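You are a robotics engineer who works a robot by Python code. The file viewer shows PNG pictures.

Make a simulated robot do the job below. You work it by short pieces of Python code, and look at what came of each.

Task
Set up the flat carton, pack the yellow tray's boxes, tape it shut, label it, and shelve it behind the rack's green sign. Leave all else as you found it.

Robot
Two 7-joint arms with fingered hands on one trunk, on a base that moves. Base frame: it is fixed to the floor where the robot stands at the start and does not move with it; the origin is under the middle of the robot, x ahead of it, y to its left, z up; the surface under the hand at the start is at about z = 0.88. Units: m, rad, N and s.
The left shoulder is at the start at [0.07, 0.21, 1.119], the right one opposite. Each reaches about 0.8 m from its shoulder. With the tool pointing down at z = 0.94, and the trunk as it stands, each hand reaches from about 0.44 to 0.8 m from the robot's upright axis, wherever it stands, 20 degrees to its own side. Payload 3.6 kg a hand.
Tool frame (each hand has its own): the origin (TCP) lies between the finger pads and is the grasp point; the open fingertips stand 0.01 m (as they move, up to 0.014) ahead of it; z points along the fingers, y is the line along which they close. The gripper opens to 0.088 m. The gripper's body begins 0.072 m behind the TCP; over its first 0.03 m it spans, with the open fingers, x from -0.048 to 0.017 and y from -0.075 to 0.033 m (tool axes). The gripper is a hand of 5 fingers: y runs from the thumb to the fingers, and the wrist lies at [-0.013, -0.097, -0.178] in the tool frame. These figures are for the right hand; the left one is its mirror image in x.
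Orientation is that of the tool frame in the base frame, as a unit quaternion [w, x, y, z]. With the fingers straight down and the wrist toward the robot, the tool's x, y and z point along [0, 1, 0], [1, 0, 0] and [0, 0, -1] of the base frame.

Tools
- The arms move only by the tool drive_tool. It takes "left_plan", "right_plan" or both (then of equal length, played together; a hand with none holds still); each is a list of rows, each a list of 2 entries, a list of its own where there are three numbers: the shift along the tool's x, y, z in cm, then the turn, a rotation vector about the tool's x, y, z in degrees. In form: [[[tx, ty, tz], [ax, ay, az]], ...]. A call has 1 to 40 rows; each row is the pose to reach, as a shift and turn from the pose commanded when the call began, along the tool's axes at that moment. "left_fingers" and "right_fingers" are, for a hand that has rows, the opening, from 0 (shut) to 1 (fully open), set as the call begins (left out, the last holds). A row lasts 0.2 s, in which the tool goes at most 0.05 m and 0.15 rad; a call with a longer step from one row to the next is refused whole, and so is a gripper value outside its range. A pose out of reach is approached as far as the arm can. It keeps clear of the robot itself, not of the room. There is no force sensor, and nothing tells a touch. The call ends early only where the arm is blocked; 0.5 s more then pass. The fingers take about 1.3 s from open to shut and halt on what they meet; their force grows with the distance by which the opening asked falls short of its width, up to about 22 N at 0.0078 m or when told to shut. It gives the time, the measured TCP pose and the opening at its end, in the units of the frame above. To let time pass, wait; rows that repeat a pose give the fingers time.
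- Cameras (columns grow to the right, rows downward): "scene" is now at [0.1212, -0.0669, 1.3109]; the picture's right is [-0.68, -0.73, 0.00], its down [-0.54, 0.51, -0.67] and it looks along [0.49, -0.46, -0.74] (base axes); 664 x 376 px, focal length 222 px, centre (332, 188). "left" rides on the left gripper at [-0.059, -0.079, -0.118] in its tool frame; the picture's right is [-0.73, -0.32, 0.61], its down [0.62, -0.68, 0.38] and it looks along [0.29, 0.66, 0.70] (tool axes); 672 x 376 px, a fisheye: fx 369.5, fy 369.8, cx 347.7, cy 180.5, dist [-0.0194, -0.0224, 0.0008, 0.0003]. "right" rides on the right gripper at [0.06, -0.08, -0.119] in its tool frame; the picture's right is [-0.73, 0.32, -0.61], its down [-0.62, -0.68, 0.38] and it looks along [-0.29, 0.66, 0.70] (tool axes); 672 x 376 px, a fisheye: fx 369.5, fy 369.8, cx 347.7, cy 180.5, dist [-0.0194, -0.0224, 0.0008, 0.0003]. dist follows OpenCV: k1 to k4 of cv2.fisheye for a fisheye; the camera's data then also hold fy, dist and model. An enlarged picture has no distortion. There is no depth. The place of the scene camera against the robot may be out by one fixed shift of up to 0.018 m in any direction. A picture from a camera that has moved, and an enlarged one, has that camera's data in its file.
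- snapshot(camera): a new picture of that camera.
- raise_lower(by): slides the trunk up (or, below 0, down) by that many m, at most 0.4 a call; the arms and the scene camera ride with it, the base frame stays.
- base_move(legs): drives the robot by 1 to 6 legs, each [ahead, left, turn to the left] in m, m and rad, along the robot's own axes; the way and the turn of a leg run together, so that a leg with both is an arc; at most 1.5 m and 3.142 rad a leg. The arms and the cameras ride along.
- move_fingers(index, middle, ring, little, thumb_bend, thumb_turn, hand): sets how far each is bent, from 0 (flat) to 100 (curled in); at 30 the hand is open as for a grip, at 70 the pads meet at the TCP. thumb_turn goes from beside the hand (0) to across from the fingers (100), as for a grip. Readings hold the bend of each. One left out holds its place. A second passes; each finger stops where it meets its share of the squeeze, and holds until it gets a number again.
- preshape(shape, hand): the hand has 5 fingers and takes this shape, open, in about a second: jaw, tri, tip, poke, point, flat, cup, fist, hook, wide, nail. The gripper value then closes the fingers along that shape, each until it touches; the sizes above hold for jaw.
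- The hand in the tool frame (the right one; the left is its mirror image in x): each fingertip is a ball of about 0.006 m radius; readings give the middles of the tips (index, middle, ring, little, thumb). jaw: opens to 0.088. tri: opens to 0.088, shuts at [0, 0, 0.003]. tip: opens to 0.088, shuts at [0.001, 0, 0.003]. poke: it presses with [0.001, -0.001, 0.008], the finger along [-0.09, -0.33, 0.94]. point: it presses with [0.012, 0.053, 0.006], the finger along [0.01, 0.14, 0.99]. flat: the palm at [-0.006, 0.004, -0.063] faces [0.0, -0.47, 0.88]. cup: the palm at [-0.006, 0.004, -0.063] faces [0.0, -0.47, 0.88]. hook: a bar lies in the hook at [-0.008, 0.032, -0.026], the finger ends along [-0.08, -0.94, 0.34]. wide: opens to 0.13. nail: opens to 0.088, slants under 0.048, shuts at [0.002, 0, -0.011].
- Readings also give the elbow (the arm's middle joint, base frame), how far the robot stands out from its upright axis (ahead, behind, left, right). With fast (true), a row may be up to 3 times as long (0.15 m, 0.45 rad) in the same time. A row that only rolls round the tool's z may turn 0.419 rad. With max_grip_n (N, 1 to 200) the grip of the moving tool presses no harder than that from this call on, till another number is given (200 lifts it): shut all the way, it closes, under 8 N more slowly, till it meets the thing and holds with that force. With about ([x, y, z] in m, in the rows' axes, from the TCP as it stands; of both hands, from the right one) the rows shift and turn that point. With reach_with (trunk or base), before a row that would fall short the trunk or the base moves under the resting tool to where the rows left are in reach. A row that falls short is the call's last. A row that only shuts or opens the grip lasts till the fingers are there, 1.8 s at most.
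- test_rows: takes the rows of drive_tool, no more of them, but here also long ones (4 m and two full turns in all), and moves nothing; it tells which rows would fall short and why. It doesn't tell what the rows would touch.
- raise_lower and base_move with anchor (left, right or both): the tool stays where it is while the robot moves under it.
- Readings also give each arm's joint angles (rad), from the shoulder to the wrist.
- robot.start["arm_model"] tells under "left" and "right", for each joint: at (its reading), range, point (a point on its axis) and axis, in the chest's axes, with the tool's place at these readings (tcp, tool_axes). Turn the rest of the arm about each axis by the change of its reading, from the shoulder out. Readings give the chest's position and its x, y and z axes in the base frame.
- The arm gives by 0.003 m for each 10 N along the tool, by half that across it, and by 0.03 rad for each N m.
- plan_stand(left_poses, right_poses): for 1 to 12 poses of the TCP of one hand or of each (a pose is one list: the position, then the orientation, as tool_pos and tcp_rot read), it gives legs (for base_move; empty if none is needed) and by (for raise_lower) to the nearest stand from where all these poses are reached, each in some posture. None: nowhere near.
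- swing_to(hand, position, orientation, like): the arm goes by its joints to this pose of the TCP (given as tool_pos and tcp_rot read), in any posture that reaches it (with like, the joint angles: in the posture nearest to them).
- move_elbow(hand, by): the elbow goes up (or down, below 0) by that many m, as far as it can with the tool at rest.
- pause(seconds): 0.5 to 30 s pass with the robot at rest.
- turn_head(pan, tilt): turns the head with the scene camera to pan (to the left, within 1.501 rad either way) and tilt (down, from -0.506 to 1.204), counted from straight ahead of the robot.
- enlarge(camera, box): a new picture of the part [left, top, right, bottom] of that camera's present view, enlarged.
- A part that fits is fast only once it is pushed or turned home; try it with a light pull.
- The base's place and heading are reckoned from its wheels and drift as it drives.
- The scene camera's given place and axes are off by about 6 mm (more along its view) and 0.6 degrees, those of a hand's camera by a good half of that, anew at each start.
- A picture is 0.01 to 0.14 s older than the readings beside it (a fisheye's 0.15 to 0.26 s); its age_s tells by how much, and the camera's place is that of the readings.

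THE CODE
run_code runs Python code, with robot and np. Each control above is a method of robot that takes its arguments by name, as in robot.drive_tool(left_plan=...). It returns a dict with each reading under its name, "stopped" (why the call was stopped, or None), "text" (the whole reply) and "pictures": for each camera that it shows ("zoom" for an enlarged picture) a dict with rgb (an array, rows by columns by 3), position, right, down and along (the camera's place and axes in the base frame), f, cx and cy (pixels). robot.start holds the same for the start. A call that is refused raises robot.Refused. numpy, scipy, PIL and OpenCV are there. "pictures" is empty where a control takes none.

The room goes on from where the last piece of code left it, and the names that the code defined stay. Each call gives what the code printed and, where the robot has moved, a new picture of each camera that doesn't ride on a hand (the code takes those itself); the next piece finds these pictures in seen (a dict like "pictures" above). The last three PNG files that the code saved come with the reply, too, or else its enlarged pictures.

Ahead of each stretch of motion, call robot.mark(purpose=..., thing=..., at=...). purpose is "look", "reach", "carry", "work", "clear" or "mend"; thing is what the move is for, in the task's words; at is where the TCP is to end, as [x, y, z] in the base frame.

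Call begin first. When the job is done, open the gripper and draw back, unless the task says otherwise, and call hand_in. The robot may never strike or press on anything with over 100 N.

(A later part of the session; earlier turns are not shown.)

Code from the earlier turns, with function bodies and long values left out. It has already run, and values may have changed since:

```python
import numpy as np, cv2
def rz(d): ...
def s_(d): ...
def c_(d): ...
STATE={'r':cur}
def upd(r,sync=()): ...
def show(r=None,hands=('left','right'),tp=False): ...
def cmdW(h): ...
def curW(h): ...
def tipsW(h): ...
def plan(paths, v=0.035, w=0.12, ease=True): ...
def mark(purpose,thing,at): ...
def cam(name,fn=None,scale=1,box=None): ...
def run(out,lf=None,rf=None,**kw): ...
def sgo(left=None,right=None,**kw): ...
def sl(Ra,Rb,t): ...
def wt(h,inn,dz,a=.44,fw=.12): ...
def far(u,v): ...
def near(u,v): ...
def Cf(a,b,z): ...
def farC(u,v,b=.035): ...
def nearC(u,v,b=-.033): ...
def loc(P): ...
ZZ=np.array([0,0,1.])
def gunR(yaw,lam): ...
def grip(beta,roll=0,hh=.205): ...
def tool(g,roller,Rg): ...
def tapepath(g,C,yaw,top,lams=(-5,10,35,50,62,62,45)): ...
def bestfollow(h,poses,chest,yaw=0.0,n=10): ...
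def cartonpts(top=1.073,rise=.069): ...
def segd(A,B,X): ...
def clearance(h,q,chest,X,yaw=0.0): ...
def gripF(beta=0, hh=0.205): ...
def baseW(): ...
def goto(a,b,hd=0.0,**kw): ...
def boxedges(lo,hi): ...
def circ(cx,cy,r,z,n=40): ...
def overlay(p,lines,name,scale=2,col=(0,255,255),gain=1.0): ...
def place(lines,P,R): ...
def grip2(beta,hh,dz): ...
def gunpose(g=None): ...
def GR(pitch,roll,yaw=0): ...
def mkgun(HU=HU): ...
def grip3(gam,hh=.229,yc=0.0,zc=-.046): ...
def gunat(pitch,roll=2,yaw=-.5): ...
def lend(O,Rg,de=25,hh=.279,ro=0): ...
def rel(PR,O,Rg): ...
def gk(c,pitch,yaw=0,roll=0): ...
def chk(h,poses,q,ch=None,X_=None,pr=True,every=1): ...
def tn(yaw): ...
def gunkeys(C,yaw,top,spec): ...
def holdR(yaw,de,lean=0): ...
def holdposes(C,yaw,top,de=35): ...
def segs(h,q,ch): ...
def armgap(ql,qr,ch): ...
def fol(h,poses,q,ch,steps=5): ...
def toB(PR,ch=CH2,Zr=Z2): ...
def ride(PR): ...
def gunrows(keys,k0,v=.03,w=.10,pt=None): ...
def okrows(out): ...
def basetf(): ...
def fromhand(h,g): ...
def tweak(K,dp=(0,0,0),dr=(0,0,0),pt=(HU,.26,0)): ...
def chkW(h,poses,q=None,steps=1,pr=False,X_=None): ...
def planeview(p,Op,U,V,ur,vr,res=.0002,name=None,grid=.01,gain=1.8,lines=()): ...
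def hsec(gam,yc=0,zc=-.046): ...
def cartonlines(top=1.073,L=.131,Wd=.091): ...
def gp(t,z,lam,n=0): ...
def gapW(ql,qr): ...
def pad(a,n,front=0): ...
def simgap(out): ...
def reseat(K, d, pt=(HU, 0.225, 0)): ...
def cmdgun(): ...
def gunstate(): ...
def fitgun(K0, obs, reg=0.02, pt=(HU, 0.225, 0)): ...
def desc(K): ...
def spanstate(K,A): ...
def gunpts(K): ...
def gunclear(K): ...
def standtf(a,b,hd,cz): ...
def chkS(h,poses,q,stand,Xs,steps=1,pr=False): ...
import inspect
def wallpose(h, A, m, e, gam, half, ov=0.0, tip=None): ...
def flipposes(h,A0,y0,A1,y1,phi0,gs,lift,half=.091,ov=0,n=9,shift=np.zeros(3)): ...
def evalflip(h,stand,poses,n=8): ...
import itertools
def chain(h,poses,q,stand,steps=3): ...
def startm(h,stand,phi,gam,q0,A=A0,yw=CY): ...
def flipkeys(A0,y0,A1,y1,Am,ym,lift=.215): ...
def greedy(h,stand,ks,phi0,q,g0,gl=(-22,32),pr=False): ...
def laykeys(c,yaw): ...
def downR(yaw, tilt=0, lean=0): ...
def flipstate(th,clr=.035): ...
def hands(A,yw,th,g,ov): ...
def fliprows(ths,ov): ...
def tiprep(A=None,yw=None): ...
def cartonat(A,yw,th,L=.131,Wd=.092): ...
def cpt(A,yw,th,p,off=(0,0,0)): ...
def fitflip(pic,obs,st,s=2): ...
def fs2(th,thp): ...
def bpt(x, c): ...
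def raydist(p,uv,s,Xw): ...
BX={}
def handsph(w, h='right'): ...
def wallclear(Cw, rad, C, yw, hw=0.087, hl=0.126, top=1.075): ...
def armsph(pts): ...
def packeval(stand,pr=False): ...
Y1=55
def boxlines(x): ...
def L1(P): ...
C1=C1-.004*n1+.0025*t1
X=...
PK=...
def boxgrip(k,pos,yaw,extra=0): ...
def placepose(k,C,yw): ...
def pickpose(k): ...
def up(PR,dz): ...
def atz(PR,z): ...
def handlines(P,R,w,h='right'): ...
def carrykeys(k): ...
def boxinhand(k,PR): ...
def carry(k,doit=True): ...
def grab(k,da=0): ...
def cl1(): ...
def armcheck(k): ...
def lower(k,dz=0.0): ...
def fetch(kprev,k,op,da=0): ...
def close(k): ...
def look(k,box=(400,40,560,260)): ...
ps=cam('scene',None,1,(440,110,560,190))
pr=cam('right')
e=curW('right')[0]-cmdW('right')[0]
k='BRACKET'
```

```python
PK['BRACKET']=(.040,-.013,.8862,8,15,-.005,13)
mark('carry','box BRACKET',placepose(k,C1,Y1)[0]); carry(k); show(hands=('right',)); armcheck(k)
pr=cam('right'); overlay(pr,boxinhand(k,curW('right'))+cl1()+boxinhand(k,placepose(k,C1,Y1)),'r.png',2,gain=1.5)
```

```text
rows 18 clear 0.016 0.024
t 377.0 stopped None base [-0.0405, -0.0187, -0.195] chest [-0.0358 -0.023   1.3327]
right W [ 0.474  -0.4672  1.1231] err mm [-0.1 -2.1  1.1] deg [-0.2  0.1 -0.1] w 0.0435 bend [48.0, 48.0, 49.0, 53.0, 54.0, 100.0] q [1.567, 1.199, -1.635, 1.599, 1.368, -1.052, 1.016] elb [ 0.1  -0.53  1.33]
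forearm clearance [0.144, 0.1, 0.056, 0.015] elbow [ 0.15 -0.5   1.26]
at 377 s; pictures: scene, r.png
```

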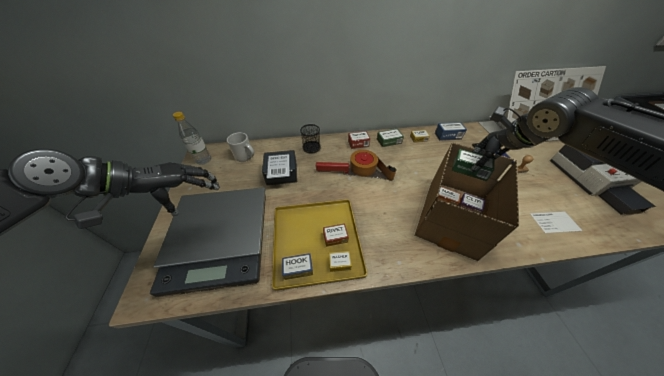

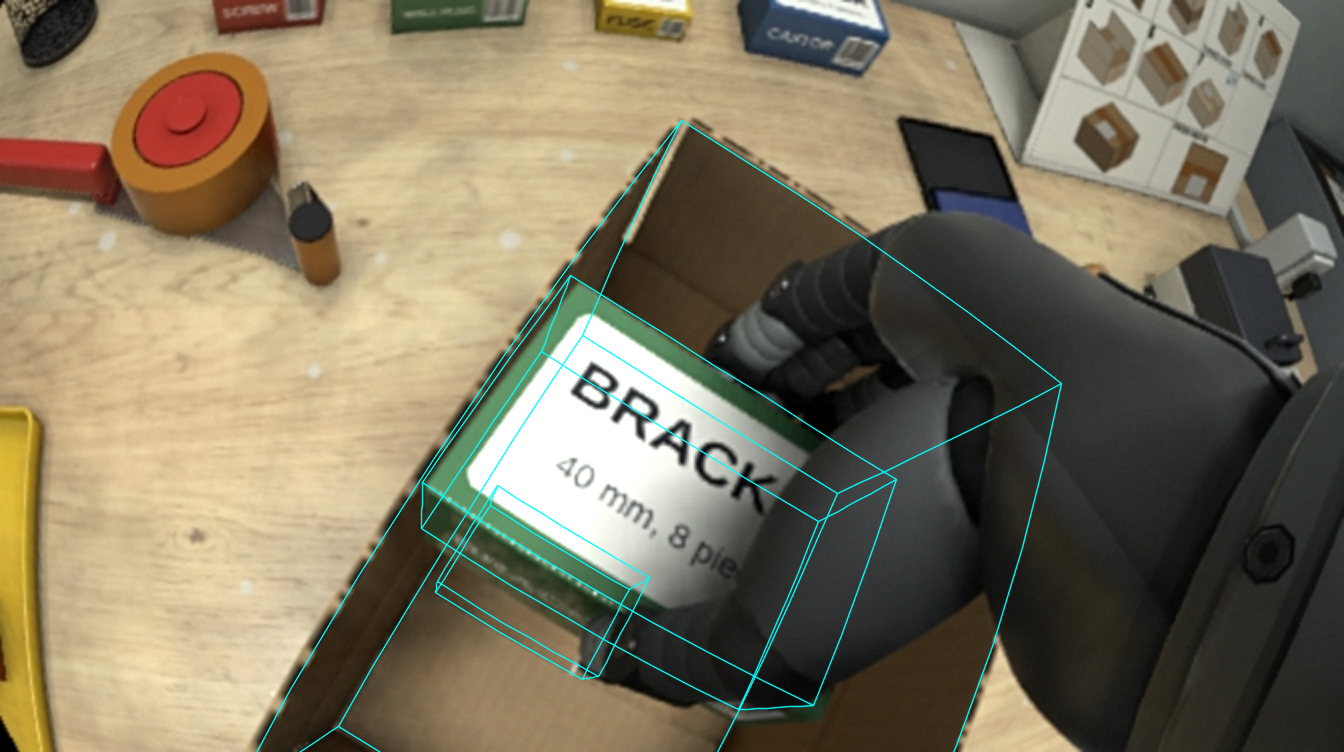

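```python
ps=cam('scene',None,1,(415,135,525,225)); overlay(ps,boxinhand('NAIL',placepose('NAIL',C1,Y1))+boxinhand('CLIP',placepose('CLIP',C1,Y1))+boxinhand(k,curW('right')),'s.png',2,gain=1.5)
```

```text
at 379 s; pictures: s.png
```

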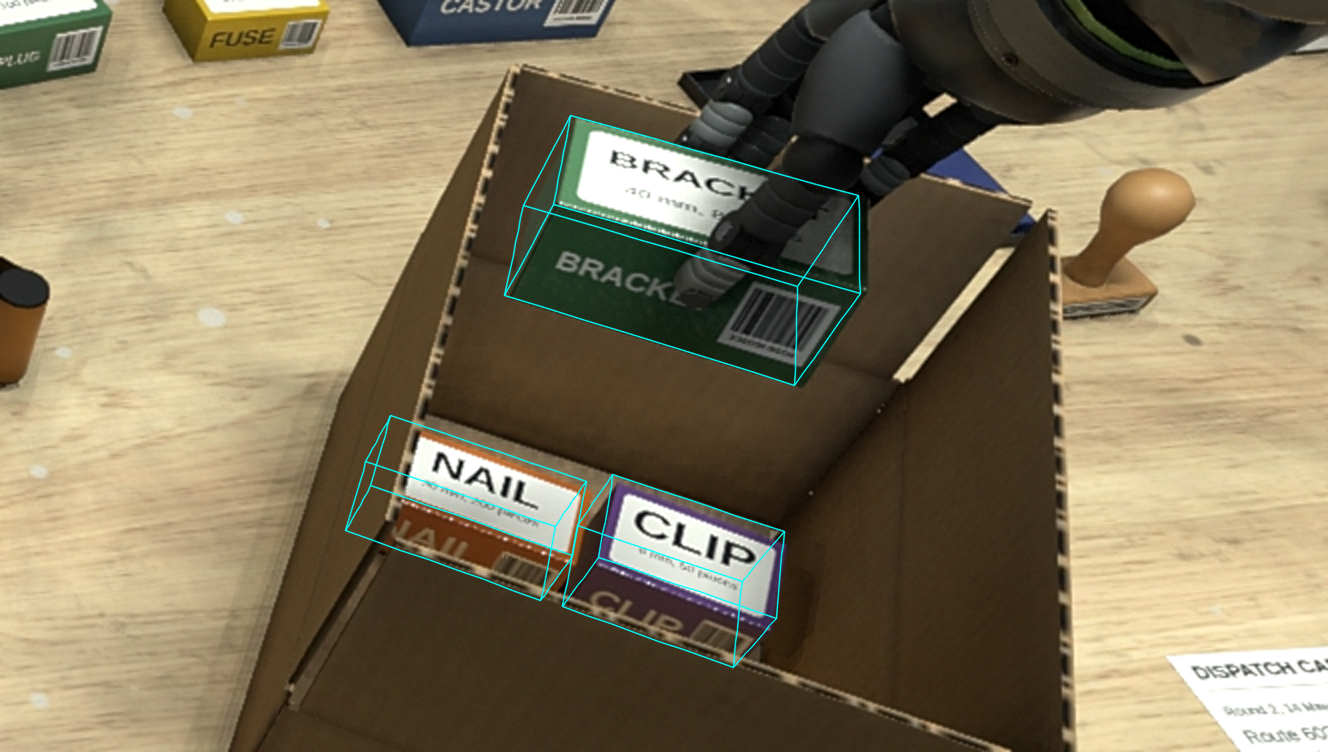

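```python
PK['BRACKET']=(.040,-.016,.8866,8,15,-.005,13); PK['RIVET']=(-.046,-.016,.8866,8,-6,.011,13)
P,R=placepose(k,C1,Y1); Cs,rad=handsph(.052); q=((P+Cs@R.T)-C1)@rz(Y1); 
d=np.hypot(np.maximum(.0395-(-q[:,1]),0),np.maximum(q[:,2]-.92,0))-rad; print('fingers to row 1',d.min().round(4))
lower(k,-.0005); pr=cam('right'); overlay(pr,boxinhand(k,curW('right'))+cl1(),'r0.png',1.5,gain=2.)
e=curW('right')[0]-cmdW('right')[0]; assert np.abs(e).max()<.004
k='RIVET'; fetch('BRACKET',k,.065,0); print(close(k)); show(hands=('right',),tp=True); look(k,(440,40,620,270))
```

```text
fingers to row 1 0.0025
BRACKET err [-1.   1.2  0.2] elb [ 0.14 -0.51  1.26]
rows 24 clear 0.007
RIVET width 0.0434 want 0.05 bend [49.0, 50.0, 51.0, 53.0, 52.0, 99.0] err [-2.   2.4  0.7]
True
t 392.8 stopped None base [-0.0405, -0.0187, -0.195] chest [-0.0361 -0.0208  1.3297]
right W [ 0.4341 -0.0836  0.904 ] err mm [-2.   2.4  0.7] deg [-0.1 -0.2 -0.2] w 0.0434 bend [49.0, 50.0, 51.0, 53.0, 52.0, 99.0] q [1.281, 0.251, -1.988, 1.611, 0.654, -1.133, 1.524] elb [ 0.28 -0.33  1.23]
  tips [[0.4626, -0.0777, 0.8957], [0.4628, -0.0904, 0.8977], [0.4632, -0.1051, 0.9029], [0.4642, -0.1167, 0.9139], [0.4053, -0.0848, 0.9047]]
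at 394 s; pictures: scene, r0.png, l.png, r.png
```

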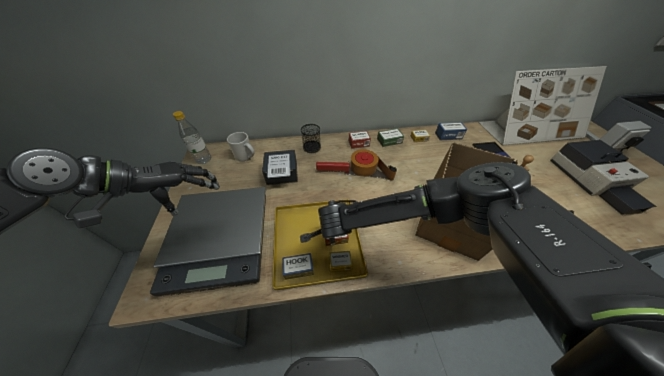

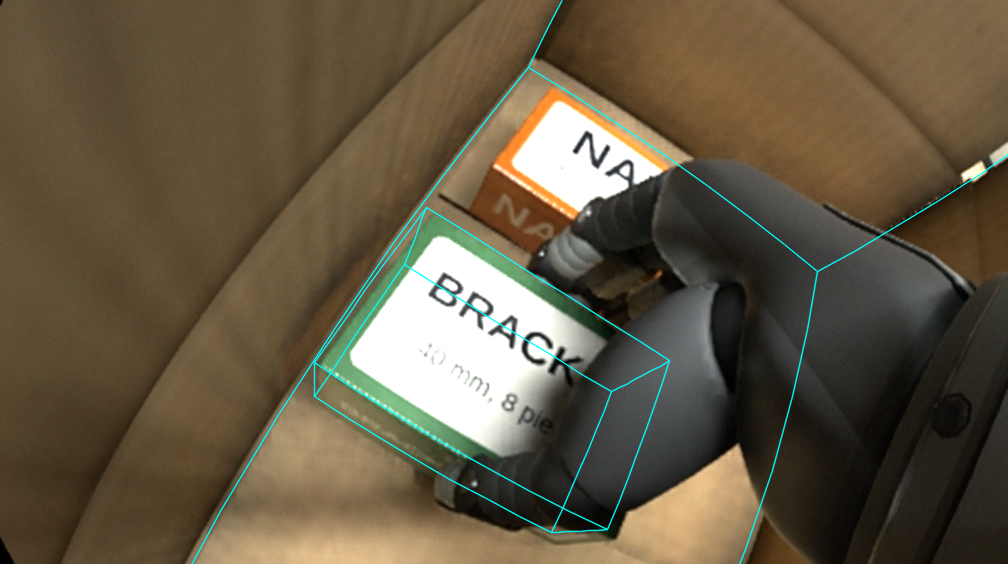

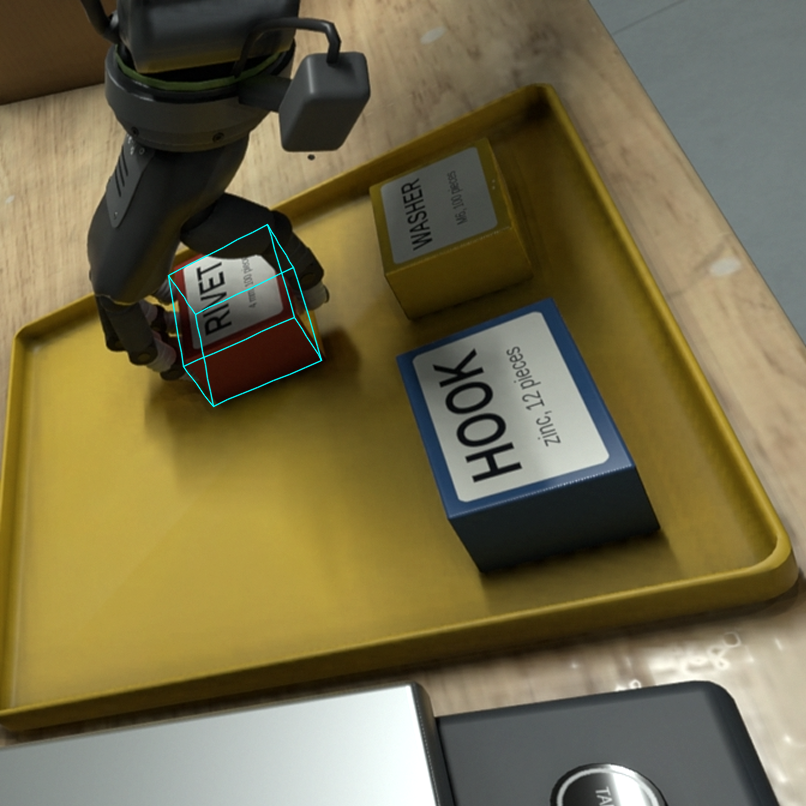

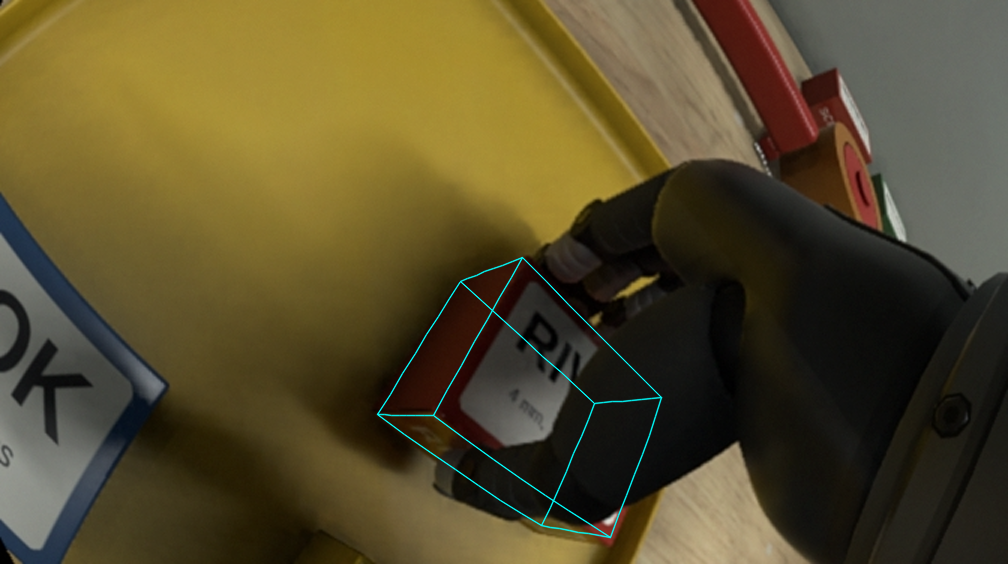

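```python
PK['RIVET']=(-.0445,-.017,.8866,8,-6,.011,13)
mark('carry','box RIVET',placepose(k,C1,Y1)[0]); carry(k); show(hands=('right',)); armcheck(k)
pr=cam('right'); overlay(pr,boxinhand(k,curW('right'))+cl1()+boxinhand('BRACKET',placepose('BRACKET',C1,Y1))+boxinhand(k,placepose(k,C1,Y1)),'r.png',2,gain=1.5)
ps=cam('scene',None,1,(425,125,535,215)); overlay(ps,boxinhand('NAIL',placepose('NAIL',C1,Y1))+boxinhand('CLIP',placepose('CLIP',C1,Y1))+boxinhand(k,curW('right')),'s.png',1.5,gain=1.5)
```

```text
rows 17 clear 0.015 0.025
t 398.2 stopped None base [-0.0405, -0.0187, -0.195] chest [-0.0354 -0.0236  1.3286]
right W [ 0.43   -0.5193  1.1226] err mm [-1.1 -0.7  0.6] deg [ 0.  -0.  -0.2] w 0.0387 bend [50.0, 50.0, 51.0, 54.0, 55.0, 100.0] q [1.895, 1.182, -2.026, 1.623, 1.278, -1.232, 0.953] elb [ 0.1  -0.53  1.36]
forearm clearance [0.152, 0.107, 0.063, 0.021] elbow [ 0.16 -0.5   1.29]
at 399 s; pictures: scene, r.png, s.png
```

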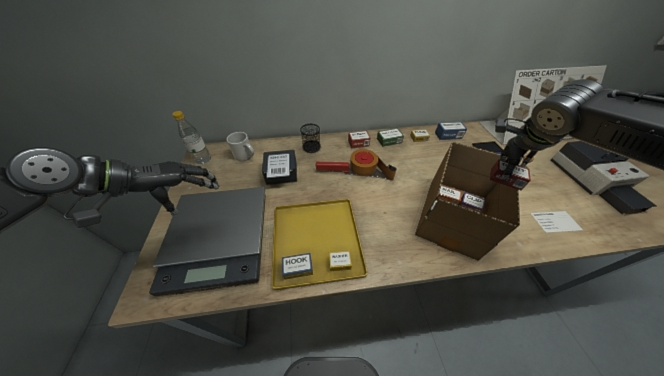

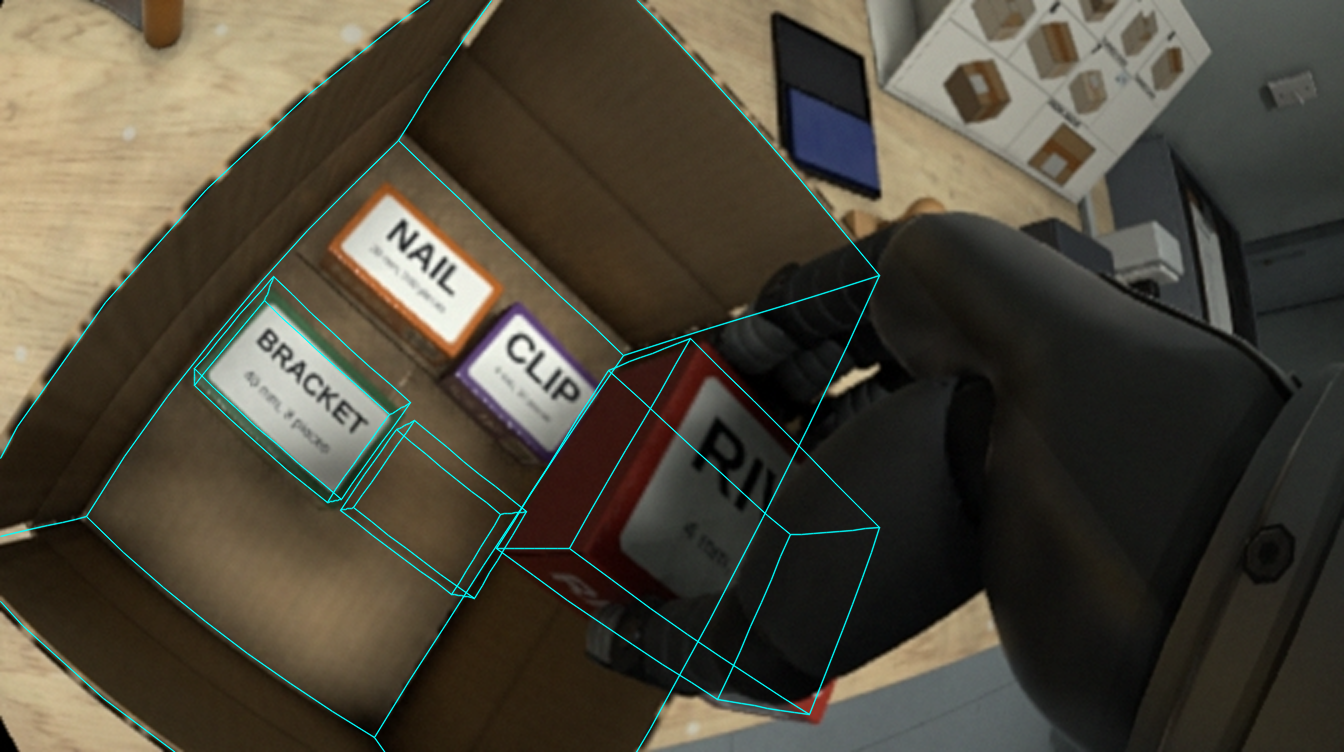

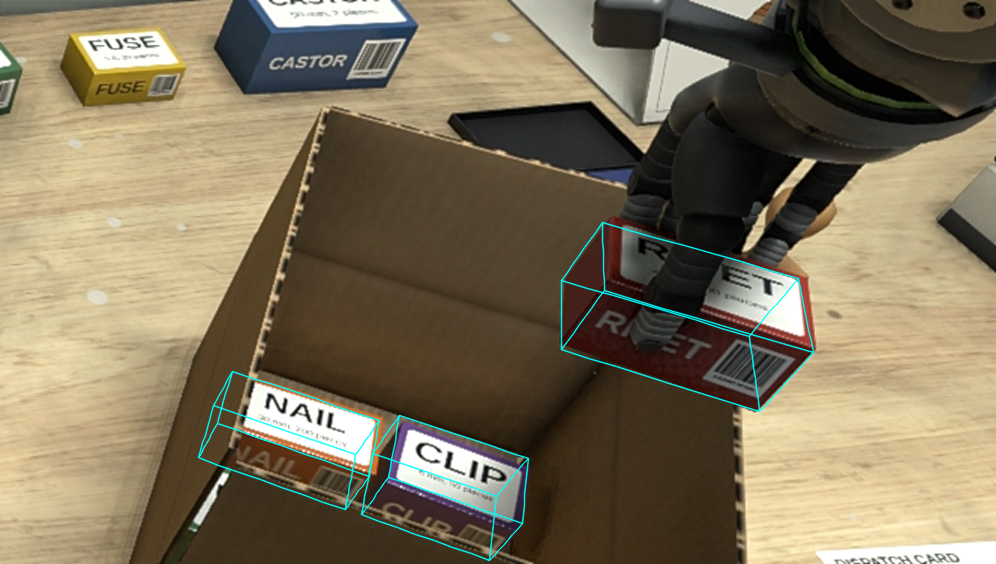

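```python
lower(k,-.0005); pr=cam('right'); overlay(pr,boxinhand(k,curW('right'))+cl1()+boxinhand('BRACKET',placepose('BRACKET',C1,Y1)),'r0.png',1.5,gain=2.)
e=curW('right')[0]-cmdW('right')[0]; assert np.abs(e).max()<.004
PK['HOOK']=(.034,-.014,.9225,6,12,-.003,6); PK['WASHER']=(-.045,-.014,.917,6,-5,.008,6)
k='HOOK'; fetch('RIVET',k,.0635,0); print(close(k)); show(hands=('right',),tp=True); look(k,(480,30,672,270))
```

```text
RIVET err [-1.7  2.2  0.6] elb [ 0.16 -0.5   1.29]
rows 29 clear 0.012
HOOK width 0.0457 want 0.0495 bend [50.0, 51.0, 51.0, 55.0, 48.0, 99.0] err [-1.   2.2  0.7]
True
t 413.9 stopped None base [-0.0405, -0.0187, -0.195] chest [-0.0364 -0.0204  1.3298]
right W [0.3496 0.0226 0.9081] err mm [-1.   2.2  0.7] deg [ 0.1 -0.1 -0.2] w 0.0457 bend [50.0, 51.0, 51.0, 55.0, 48.0, 99.0] q [1.218, 0.159, -2.033, 1.808, 0.443, -1.115, 1.981] elb [ 0.28 -0.3   1.21]
  tips [[0.375, 0.0293, 0.9021], [0.3763, 0.0151, 0.9003], [0.3772, 0.0009, 0.8992], [0.3765, -0.0128, 0.9078], [0.3185, 0.0219, 0.908]]
at 415 s; pictures: scene, r0.png, l.png, r.png
```

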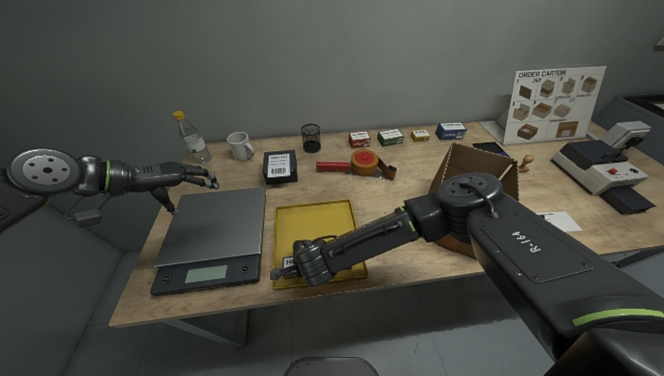

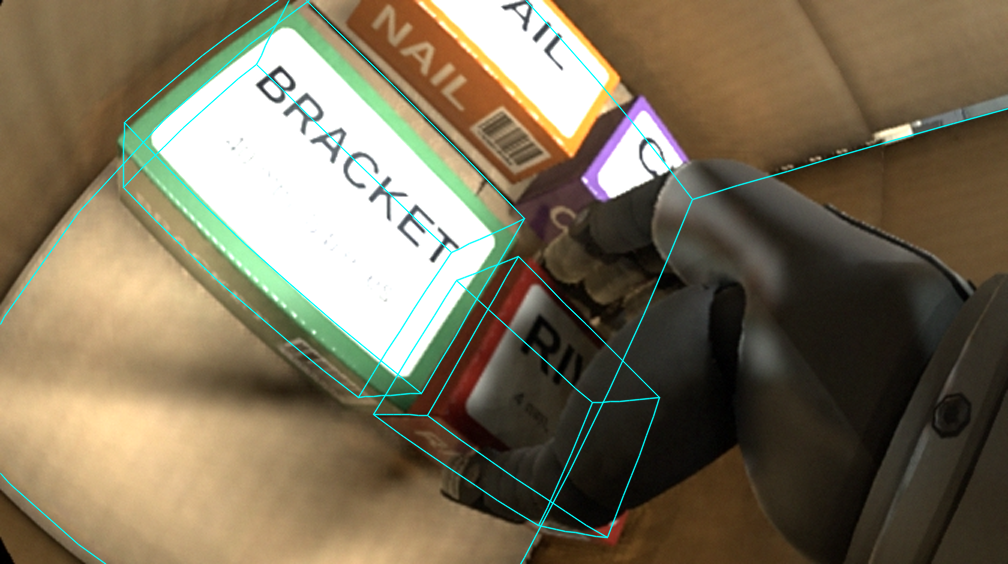

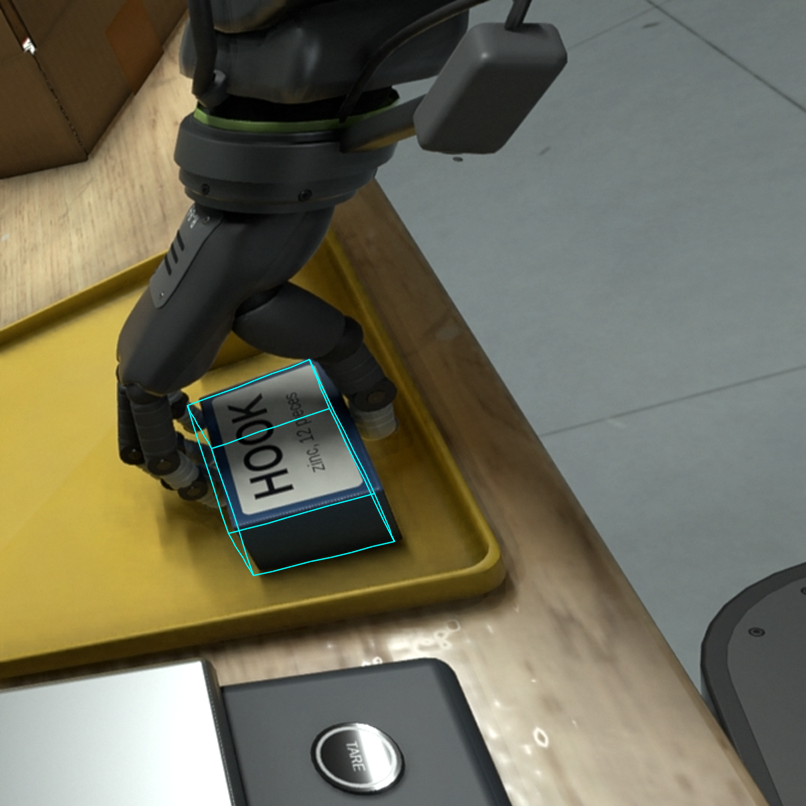

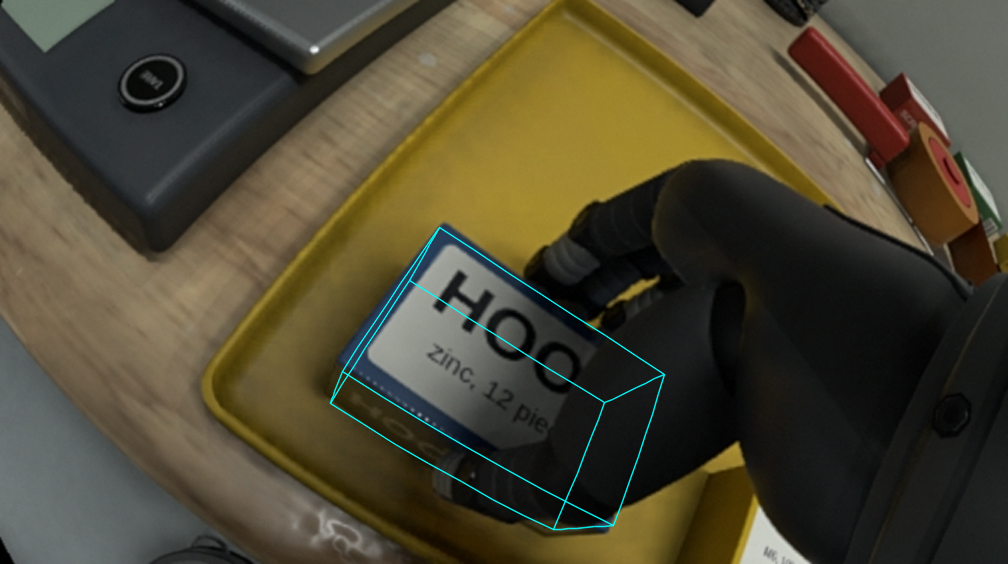

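```python
def carryin(k,dz=0):
    ks,v=carrykeys(k); b=up(placepose(k,C1,Y1),dz)
    ks=ks+[atz(b,1.07),up(b,.03),up(b,.008),b]; v=v+[.025,.035,.018,.007]
    out=plan({'right':ks},v,.12)
    cl=min(wallclear(np.vstack(boxinhand(k,pr_)),0,C1,Y1,hw=.088,hl=.128).min() for pr_ in out['right']); Cs,rad=handsph(BX[k][4])
    ch=min(wallclear(P+Cs@R.T,rad,C1,Y1,hw=.088,hl=.128).min() for P,R in out['right']); print('rows',len(out['right']),'clear',round(cl,3),round(ch,3))
    assert cl>.006 and ch>.006 and okrows(out)
    mark('carry','box '+k,b[0]); run(out); print(k,'err',((curW('right')[0]-b[0])*1000).round(1))
PK['HOOK']=(.035,-.016,.923,6,13,-.003,10)
print('lean changed only for placing'); PK['HOOK']=(.034,-.016,.923,6,12,-.003,10)
carryin(k); show(hands=('right',))
pr=cam('right'); overlay(pr,boxinhand(k,curW('right'))+cl1(),'r.png',1.5,gain=1.7)
```

```text
lean changed only for placing
rows 27 clear 0.015 0.014
HOOK err [-1.6  0.2  0.1]
t 423.5 stopped None base [-0.0405, -0.0187, -0.195] chest [-0.0353 -0.0228  1.3274]
right W [ 0.4672 -0.4661  0.9496] err mm [-1.6  0.2  0.1] deg [-0.1 -0.   0. ] w 0.0377 bend [51.0, 51.0, 53.0, 56.0, 55.0, 99.0] q [1.424, 1.054, -1.997, 1.461, 1.103, -0.609, 1.286] elb [ 0.14 -0.51  1.29]
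at 424 s; pictures: scene, r.png
```

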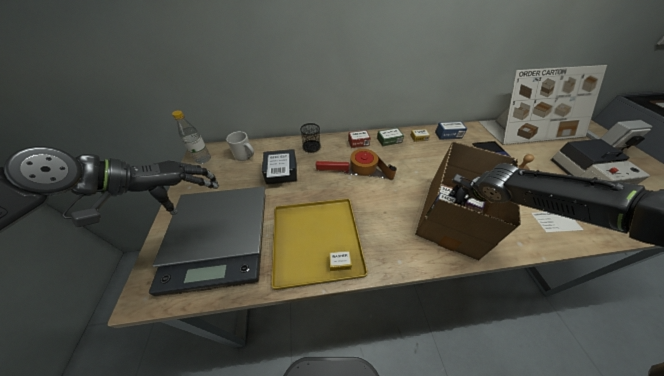

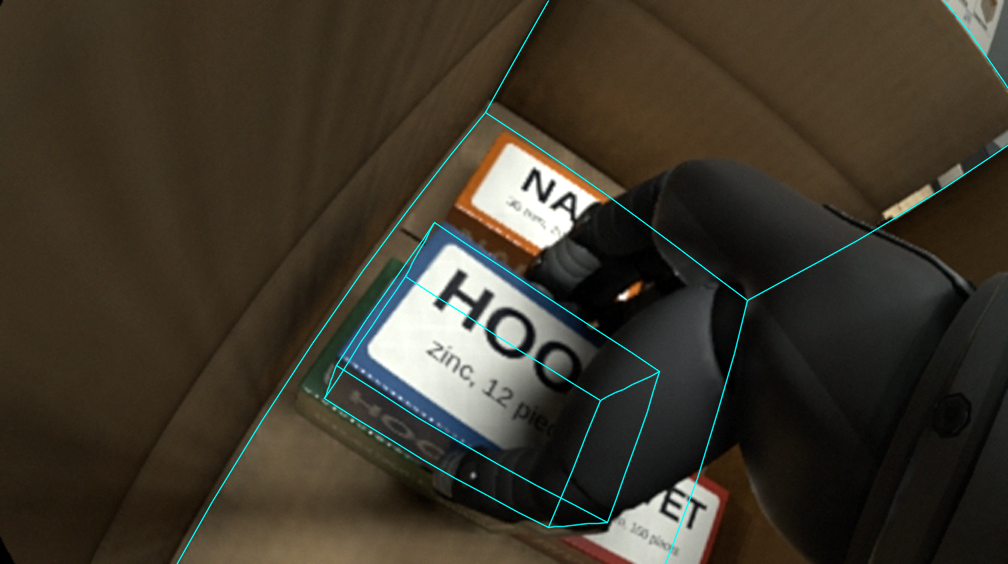

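```python
PK['WASHER']=(-.046,-.016,.9165,6,-6,.007,10)
k='WASHER'; fetch('HOOK',k,.060,-.001); print(close(k)); show(hands=('right',),tp=True); look(k,(480,10,640,200))
```

```text
rows 24 clear 0.016
WASHER width 0.0387 want 0.0443 bend [51.0, 52.0, 53.0, 56.0, 54.0, 100.0] err [-1.4  2.4  0.3]
True
t 434.7 stopped None base [-0.0405, -0.0187, -0.195] chest [-0.0355 -0.0208  1.3294]
right W [ 0.3507 -0.0882  0.9018] err mm [-0.4  2.4  0.3] deg [0.  0.1 0. ] w 0.0387 bend [51.0, 52.0, 53.0, 56.0, 54.0, 100.0] q [1.386, 0.211, -2.218, 1.909, 0.585, -1.288, 1.99] elb [ 0.29 -0.32  1.26]
  tips [[0.3758, -0.0851, 0.8958], [0.375, -0.0983, 0.8967], [0.3749, -0.1123, 0.9019], [0.3745, -0.1246, 0.9132], [0.3251, -0.0863, 0.9014]]
at 436 s; pictures: scene, l.png, r.png
```

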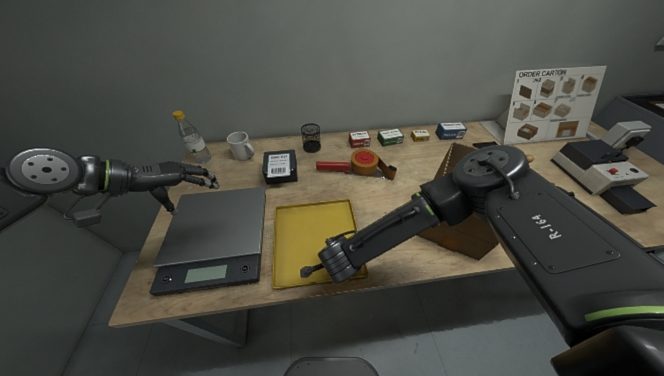

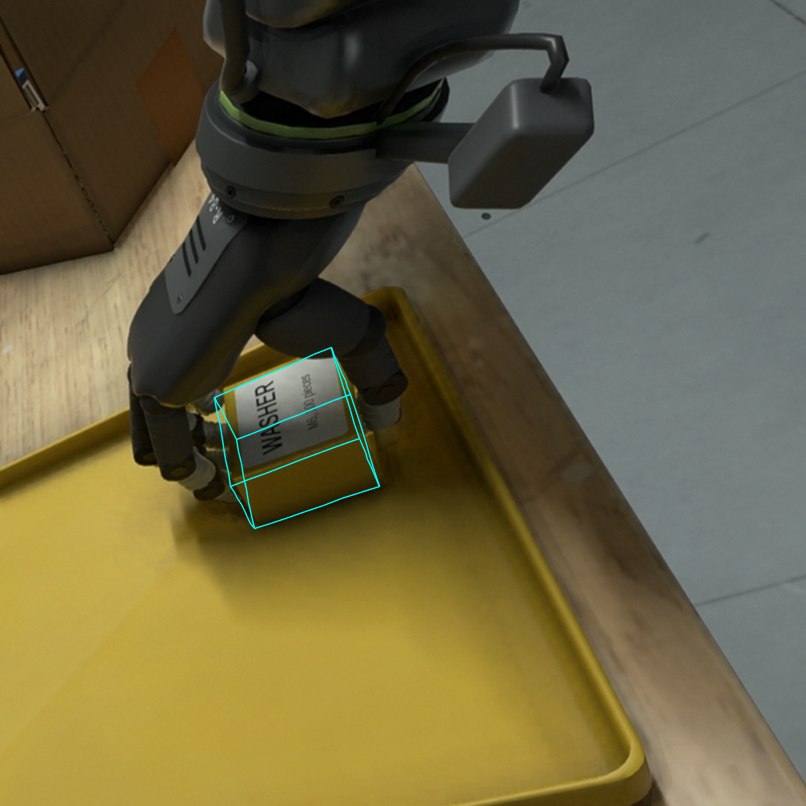

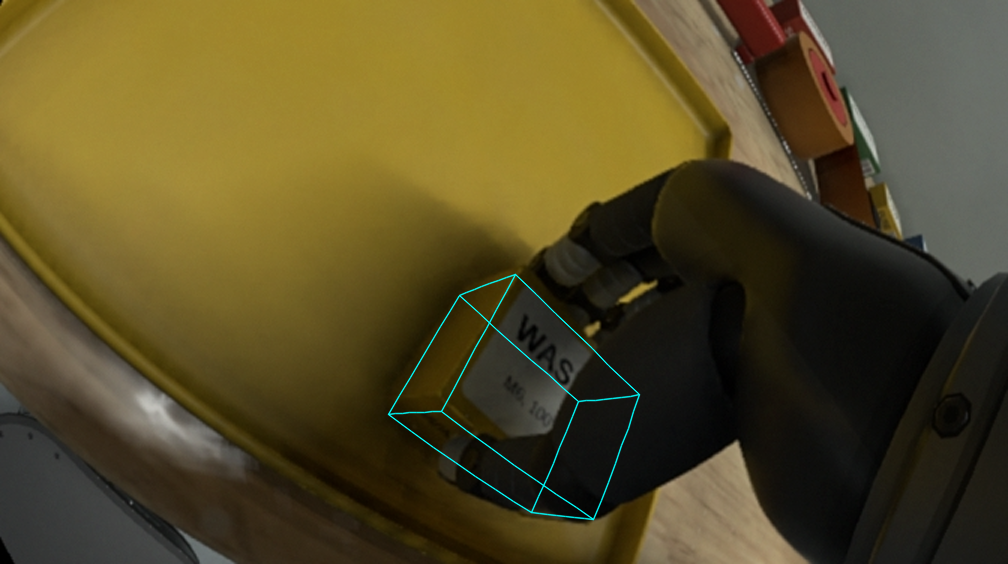

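```python
PK['WASHER']=(-.045,-.016,.9172,6,-6,.007,10)
carryin(k); show(hands=('right',))
pr=cam('right'); overlay(pr,boxinhand(k,curW('right'))+cl1(),'r.png',1.5,gain=1.7)
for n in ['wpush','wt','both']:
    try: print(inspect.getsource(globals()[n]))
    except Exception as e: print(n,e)
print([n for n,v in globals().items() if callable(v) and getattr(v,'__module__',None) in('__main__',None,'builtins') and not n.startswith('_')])
```

```text
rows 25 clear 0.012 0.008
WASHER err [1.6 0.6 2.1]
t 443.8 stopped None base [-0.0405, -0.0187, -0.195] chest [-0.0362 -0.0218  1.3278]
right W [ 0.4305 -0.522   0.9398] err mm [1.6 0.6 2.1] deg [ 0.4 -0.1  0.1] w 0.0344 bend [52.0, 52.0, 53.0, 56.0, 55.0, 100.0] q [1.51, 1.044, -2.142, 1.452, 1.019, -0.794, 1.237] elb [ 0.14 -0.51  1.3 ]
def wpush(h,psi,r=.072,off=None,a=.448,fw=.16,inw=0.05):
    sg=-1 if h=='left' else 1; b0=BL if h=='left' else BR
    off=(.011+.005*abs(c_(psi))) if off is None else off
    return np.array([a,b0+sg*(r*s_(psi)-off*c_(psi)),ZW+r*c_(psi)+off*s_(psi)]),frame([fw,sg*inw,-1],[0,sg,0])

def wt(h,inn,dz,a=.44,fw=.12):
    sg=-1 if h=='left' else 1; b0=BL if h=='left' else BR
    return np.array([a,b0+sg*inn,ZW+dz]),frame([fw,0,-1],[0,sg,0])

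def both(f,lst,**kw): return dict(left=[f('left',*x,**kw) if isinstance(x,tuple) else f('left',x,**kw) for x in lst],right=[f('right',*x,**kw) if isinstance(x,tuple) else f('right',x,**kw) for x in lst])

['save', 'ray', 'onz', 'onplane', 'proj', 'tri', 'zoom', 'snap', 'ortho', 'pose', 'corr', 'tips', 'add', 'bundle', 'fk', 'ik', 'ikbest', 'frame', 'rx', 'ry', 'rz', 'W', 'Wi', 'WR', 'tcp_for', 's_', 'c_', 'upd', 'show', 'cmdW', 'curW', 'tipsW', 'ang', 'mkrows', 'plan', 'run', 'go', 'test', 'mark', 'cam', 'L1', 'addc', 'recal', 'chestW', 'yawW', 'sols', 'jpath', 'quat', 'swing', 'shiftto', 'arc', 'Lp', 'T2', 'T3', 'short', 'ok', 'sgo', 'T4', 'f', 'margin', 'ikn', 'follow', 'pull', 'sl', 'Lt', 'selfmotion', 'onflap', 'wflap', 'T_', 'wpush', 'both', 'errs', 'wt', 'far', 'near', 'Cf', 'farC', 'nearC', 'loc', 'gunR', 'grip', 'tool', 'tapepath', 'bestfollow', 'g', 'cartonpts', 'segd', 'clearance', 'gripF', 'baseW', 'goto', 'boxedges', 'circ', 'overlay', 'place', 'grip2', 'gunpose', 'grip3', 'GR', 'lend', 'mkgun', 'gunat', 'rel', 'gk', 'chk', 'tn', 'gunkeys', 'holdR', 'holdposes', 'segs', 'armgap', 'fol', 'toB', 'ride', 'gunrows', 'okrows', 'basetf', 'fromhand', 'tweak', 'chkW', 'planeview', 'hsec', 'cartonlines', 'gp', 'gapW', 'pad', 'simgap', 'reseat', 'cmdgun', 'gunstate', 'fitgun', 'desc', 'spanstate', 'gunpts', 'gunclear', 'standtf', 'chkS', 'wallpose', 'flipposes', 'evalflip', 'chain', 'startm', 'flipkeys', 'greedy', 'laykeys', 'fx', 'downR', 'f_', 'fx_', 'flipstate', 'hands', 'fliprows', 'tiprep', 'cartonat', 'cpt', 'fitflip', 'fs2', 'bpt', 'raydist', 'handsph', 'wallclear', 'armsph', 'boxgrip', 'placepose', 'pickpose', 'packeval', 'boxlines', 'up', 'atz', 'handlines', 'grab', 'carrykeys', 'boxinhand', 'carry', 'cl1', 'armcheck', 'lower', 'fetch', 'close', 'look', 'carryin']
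at 444 s; pictures: scene, r.png
```

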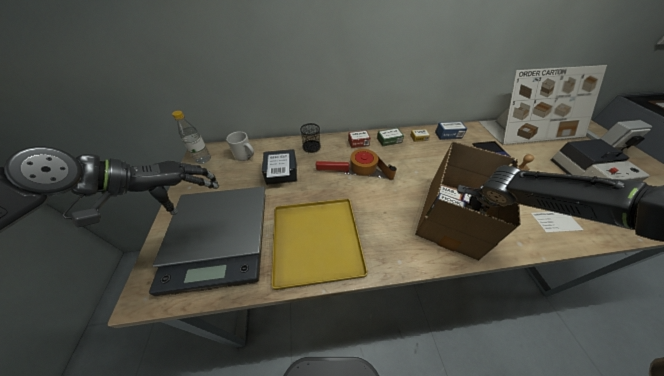

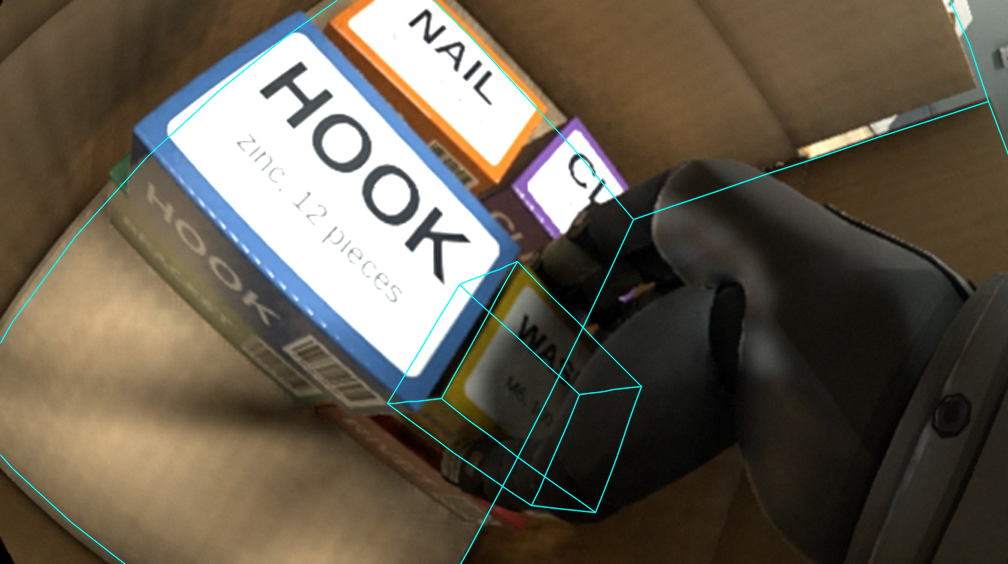

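```python
ZWH=.977; ZLH=.981
def cw(x,y,z): t,nn=tn(Y1); return C1+x*nn-y*t+z*ZZ
def cl_(P): q=rz(-Y1)@(np.array(P)-C1); return np.array([q[0],-q[1],q[2]])
WF=np.array([-.009,.072,-.011]); WT=np.array([0,-.072,-.011]); JF=np.array([.009,.05,.003])
def arcpt(psi,r,off): return r*s_(psi)-off*c_(psi), r*c_(psi)+off*s_(psi)     # inward, up
def farW(psi,r=.07,off=.009,tilt=0,x=-.026):
    i,u=arcpt(psi,r,off); R=downR(Y1-90,tilt,-3); return cw(x,.130-i,ZWH+u)-R@(WF*[0,1,1]),R
def nearW(psi,r=.07,off=.009,tilt=0,x=-.026):
    i,u=arcpt(psi,r,off); R=downR(Y1-90,tilt,-3); return cw(x,-.130+i,ZWH+u)-R@WT,R
def leftL(psi,r=.068,off=.009,y=.035,yaw=-70,tilt=-15):
    i,u=arcpt(psi,r,off); R=downR(Y1-90+yaw,tilt,0); return cw(.090-i,y,ZLH+u)-R@JF,R
def rightL(psi,r=.068,off=.009,lean=12):
    i,u=arcpt(psi,r,off); R=downR(Y1-90,0,lean); return cw(-.090+i,0,ZLH+u)-R@np.array([.003,0,-.011]),R
RP=[up(farW(-12),.05),farW(-12),farW(45),farW(90),farW(115,tilt=12),up(nearW(-12),.05),nearW(-12),nearW(45),nearW(92),up(rightL(-12),.05),rightL(-12),rightL(45),rightL(92)]
LP=[up(leftL(-15),.05),leftL(-15),leftL(45),leftL(92)]
qr=np.array(STATE['r']['right_joint angles']); ql=np.array(STATE['r']['left_joint angles']); res=[]
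for stand in itertools.product([-.06,0,.05],[-.2,-.28,-.36],[-15,-30],[1.33]):
    res.append((chkS('right',RP,qr,stand,X*[1,1,0],steps=4)[0],chkS('left',LP,ql,stand,X*[1,1,0],steps=6)[0],stand))
res.sort(key=lambda r:-min(r[:2])); print(*res[:10],sep='\n')
```

```text
(0.26, 0.31, (-0.06, -0.2, -30, 1.33))
(0.26, 0.27, (-0.06, -0.28, -30, 1.33))
(0.24, 0.44, (0, -0.2, -30, 1.33))
(0.24, 0.4, (0, -0.28, -30, 1.33))
(0.2, 0.2, (-0.06, -0.36, -15, 1.33))
(0.19, 0.53, (0.05, -0.2, -30, 1.33))
(0.17, 0.2, (-0.06, -0.28, -15, 1.33))
(0.17, 0.5, (0.05, -0.28, -30, 1.33))
(0.16, 0.28, (0, -0.36, -15, 1.33))
(0.14, 0.32, (0, -0.28, -15, 1.33))
at 444 s; pictures: none, as the robot has not moved
```

```python
b=cmdW('right'); tgt=farW(-12); hov=(cw(-.026,.03,1.135),tgt[1])
mark('clear','box WASHER',hov[0]); run({'right':[b]},rf=.058/.088)
sgo(right=[up(b,.012),up(b,.06),atz(b,1.09),hov],v=[.01,.03,.045,.04])
PIN=cam('right','r.png',1.5)
mark('reach','carton flaps',tgt[0])
upd(robot.preshape(shape='wide',hand='right'))
FSD=(-.03,-.22,-28)
r=goto(FSD[0],FSD[1],np.radians(FSD[2]),anchor='right'); show()
P,R=curW('right'); print(((tipsW('right')-P)@R).round(4).tolist())
ps=cam('scene'); overlay(ps,cl1(),'s.png',2)
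```

```text
t 453.8 stopped None base [-0.0424, -0.2246, -0.546] chest [-0.0267 -0.225   1.3294]
left W [ 0.4999 -0.1644  1.1289] err mm [0. 0. 0.] deg [0. 0. 0.] w 0.0817 bend [30.0, 30.0, 30.0, 31.0, 30.0, 97.0] q [-0.216, 1.407, 0.154, 2.021, 1.974, -0.836, -0.764] elb [0.29 0.19 1.28]
right W [ 0.4687 -0.5404  1.1359] err mm [0. 0. 0.] deg [0. 0. 0.] w 0.13 bend [13.0, 15.0, 12.0, 0.0, 0.0, 100.0] q [1.777, 0.36, -1.885, 1.621, 1.089, -1.272, 1.506] elb [ 0.15 -0.66  1.38]
[[0.0056, 0.0696, -0.0119], [-0.0102, 0.0713, -0.0117], [-0.0227, 0.0712, -0.0136], [-0.0389, 0.0659, -0.0328], [-0.0001, -0.0712, -0.0133]]
at 454 s; pictures: scene, r.png, s.png
```

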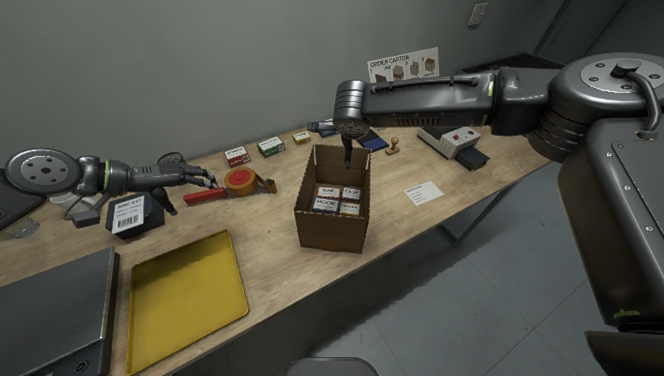

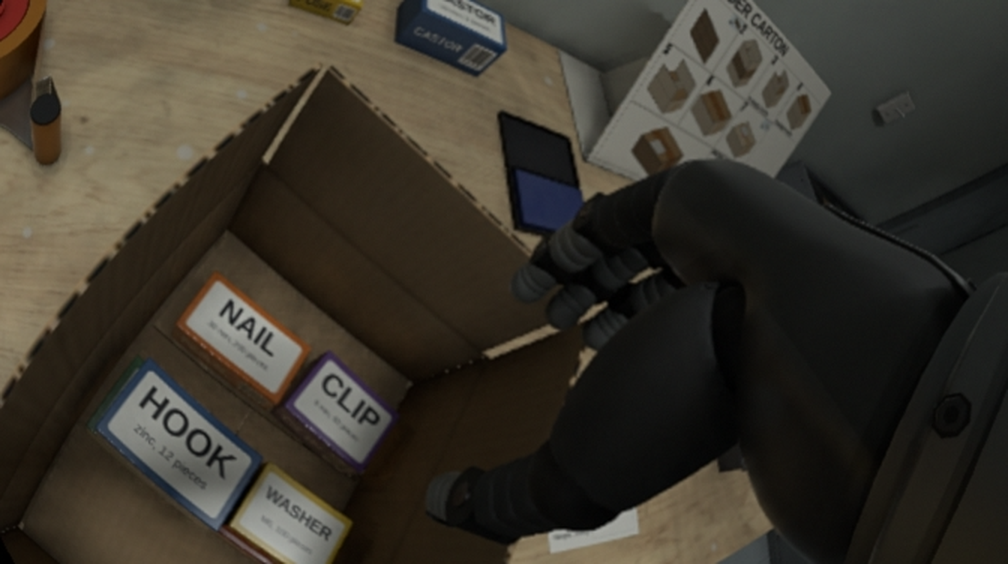

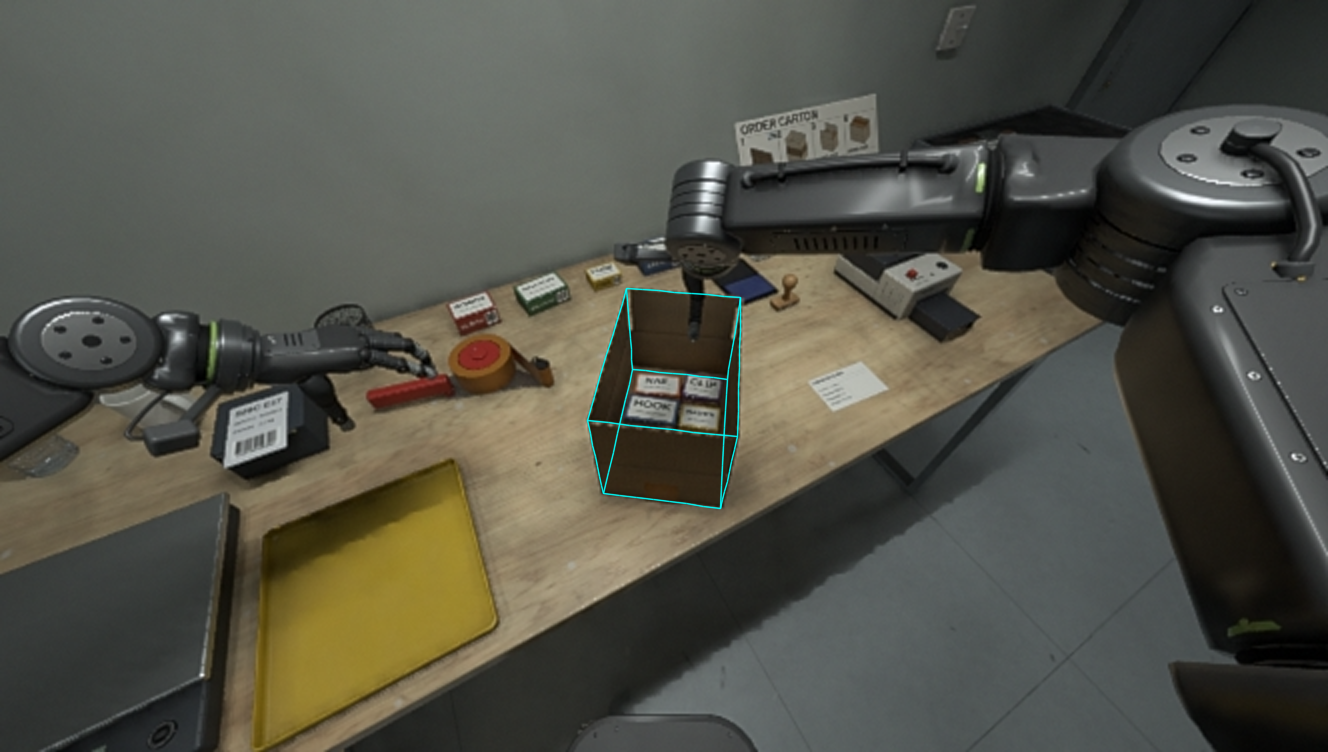

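```python
ps=cam('scene',None,1,(285,138,380,260)); overlay(ps,cl1(),'s.png',2,gain=1.5)
pr=cam('right'); overlay(pr,cl1(),'r.png',2,gain=1.5); pl=cam('left'); overlay(pl,cl1(),'l.png',2,gain=1.3)
```

```text
at 458 s; pictures: s.png, r.png, l.png
```

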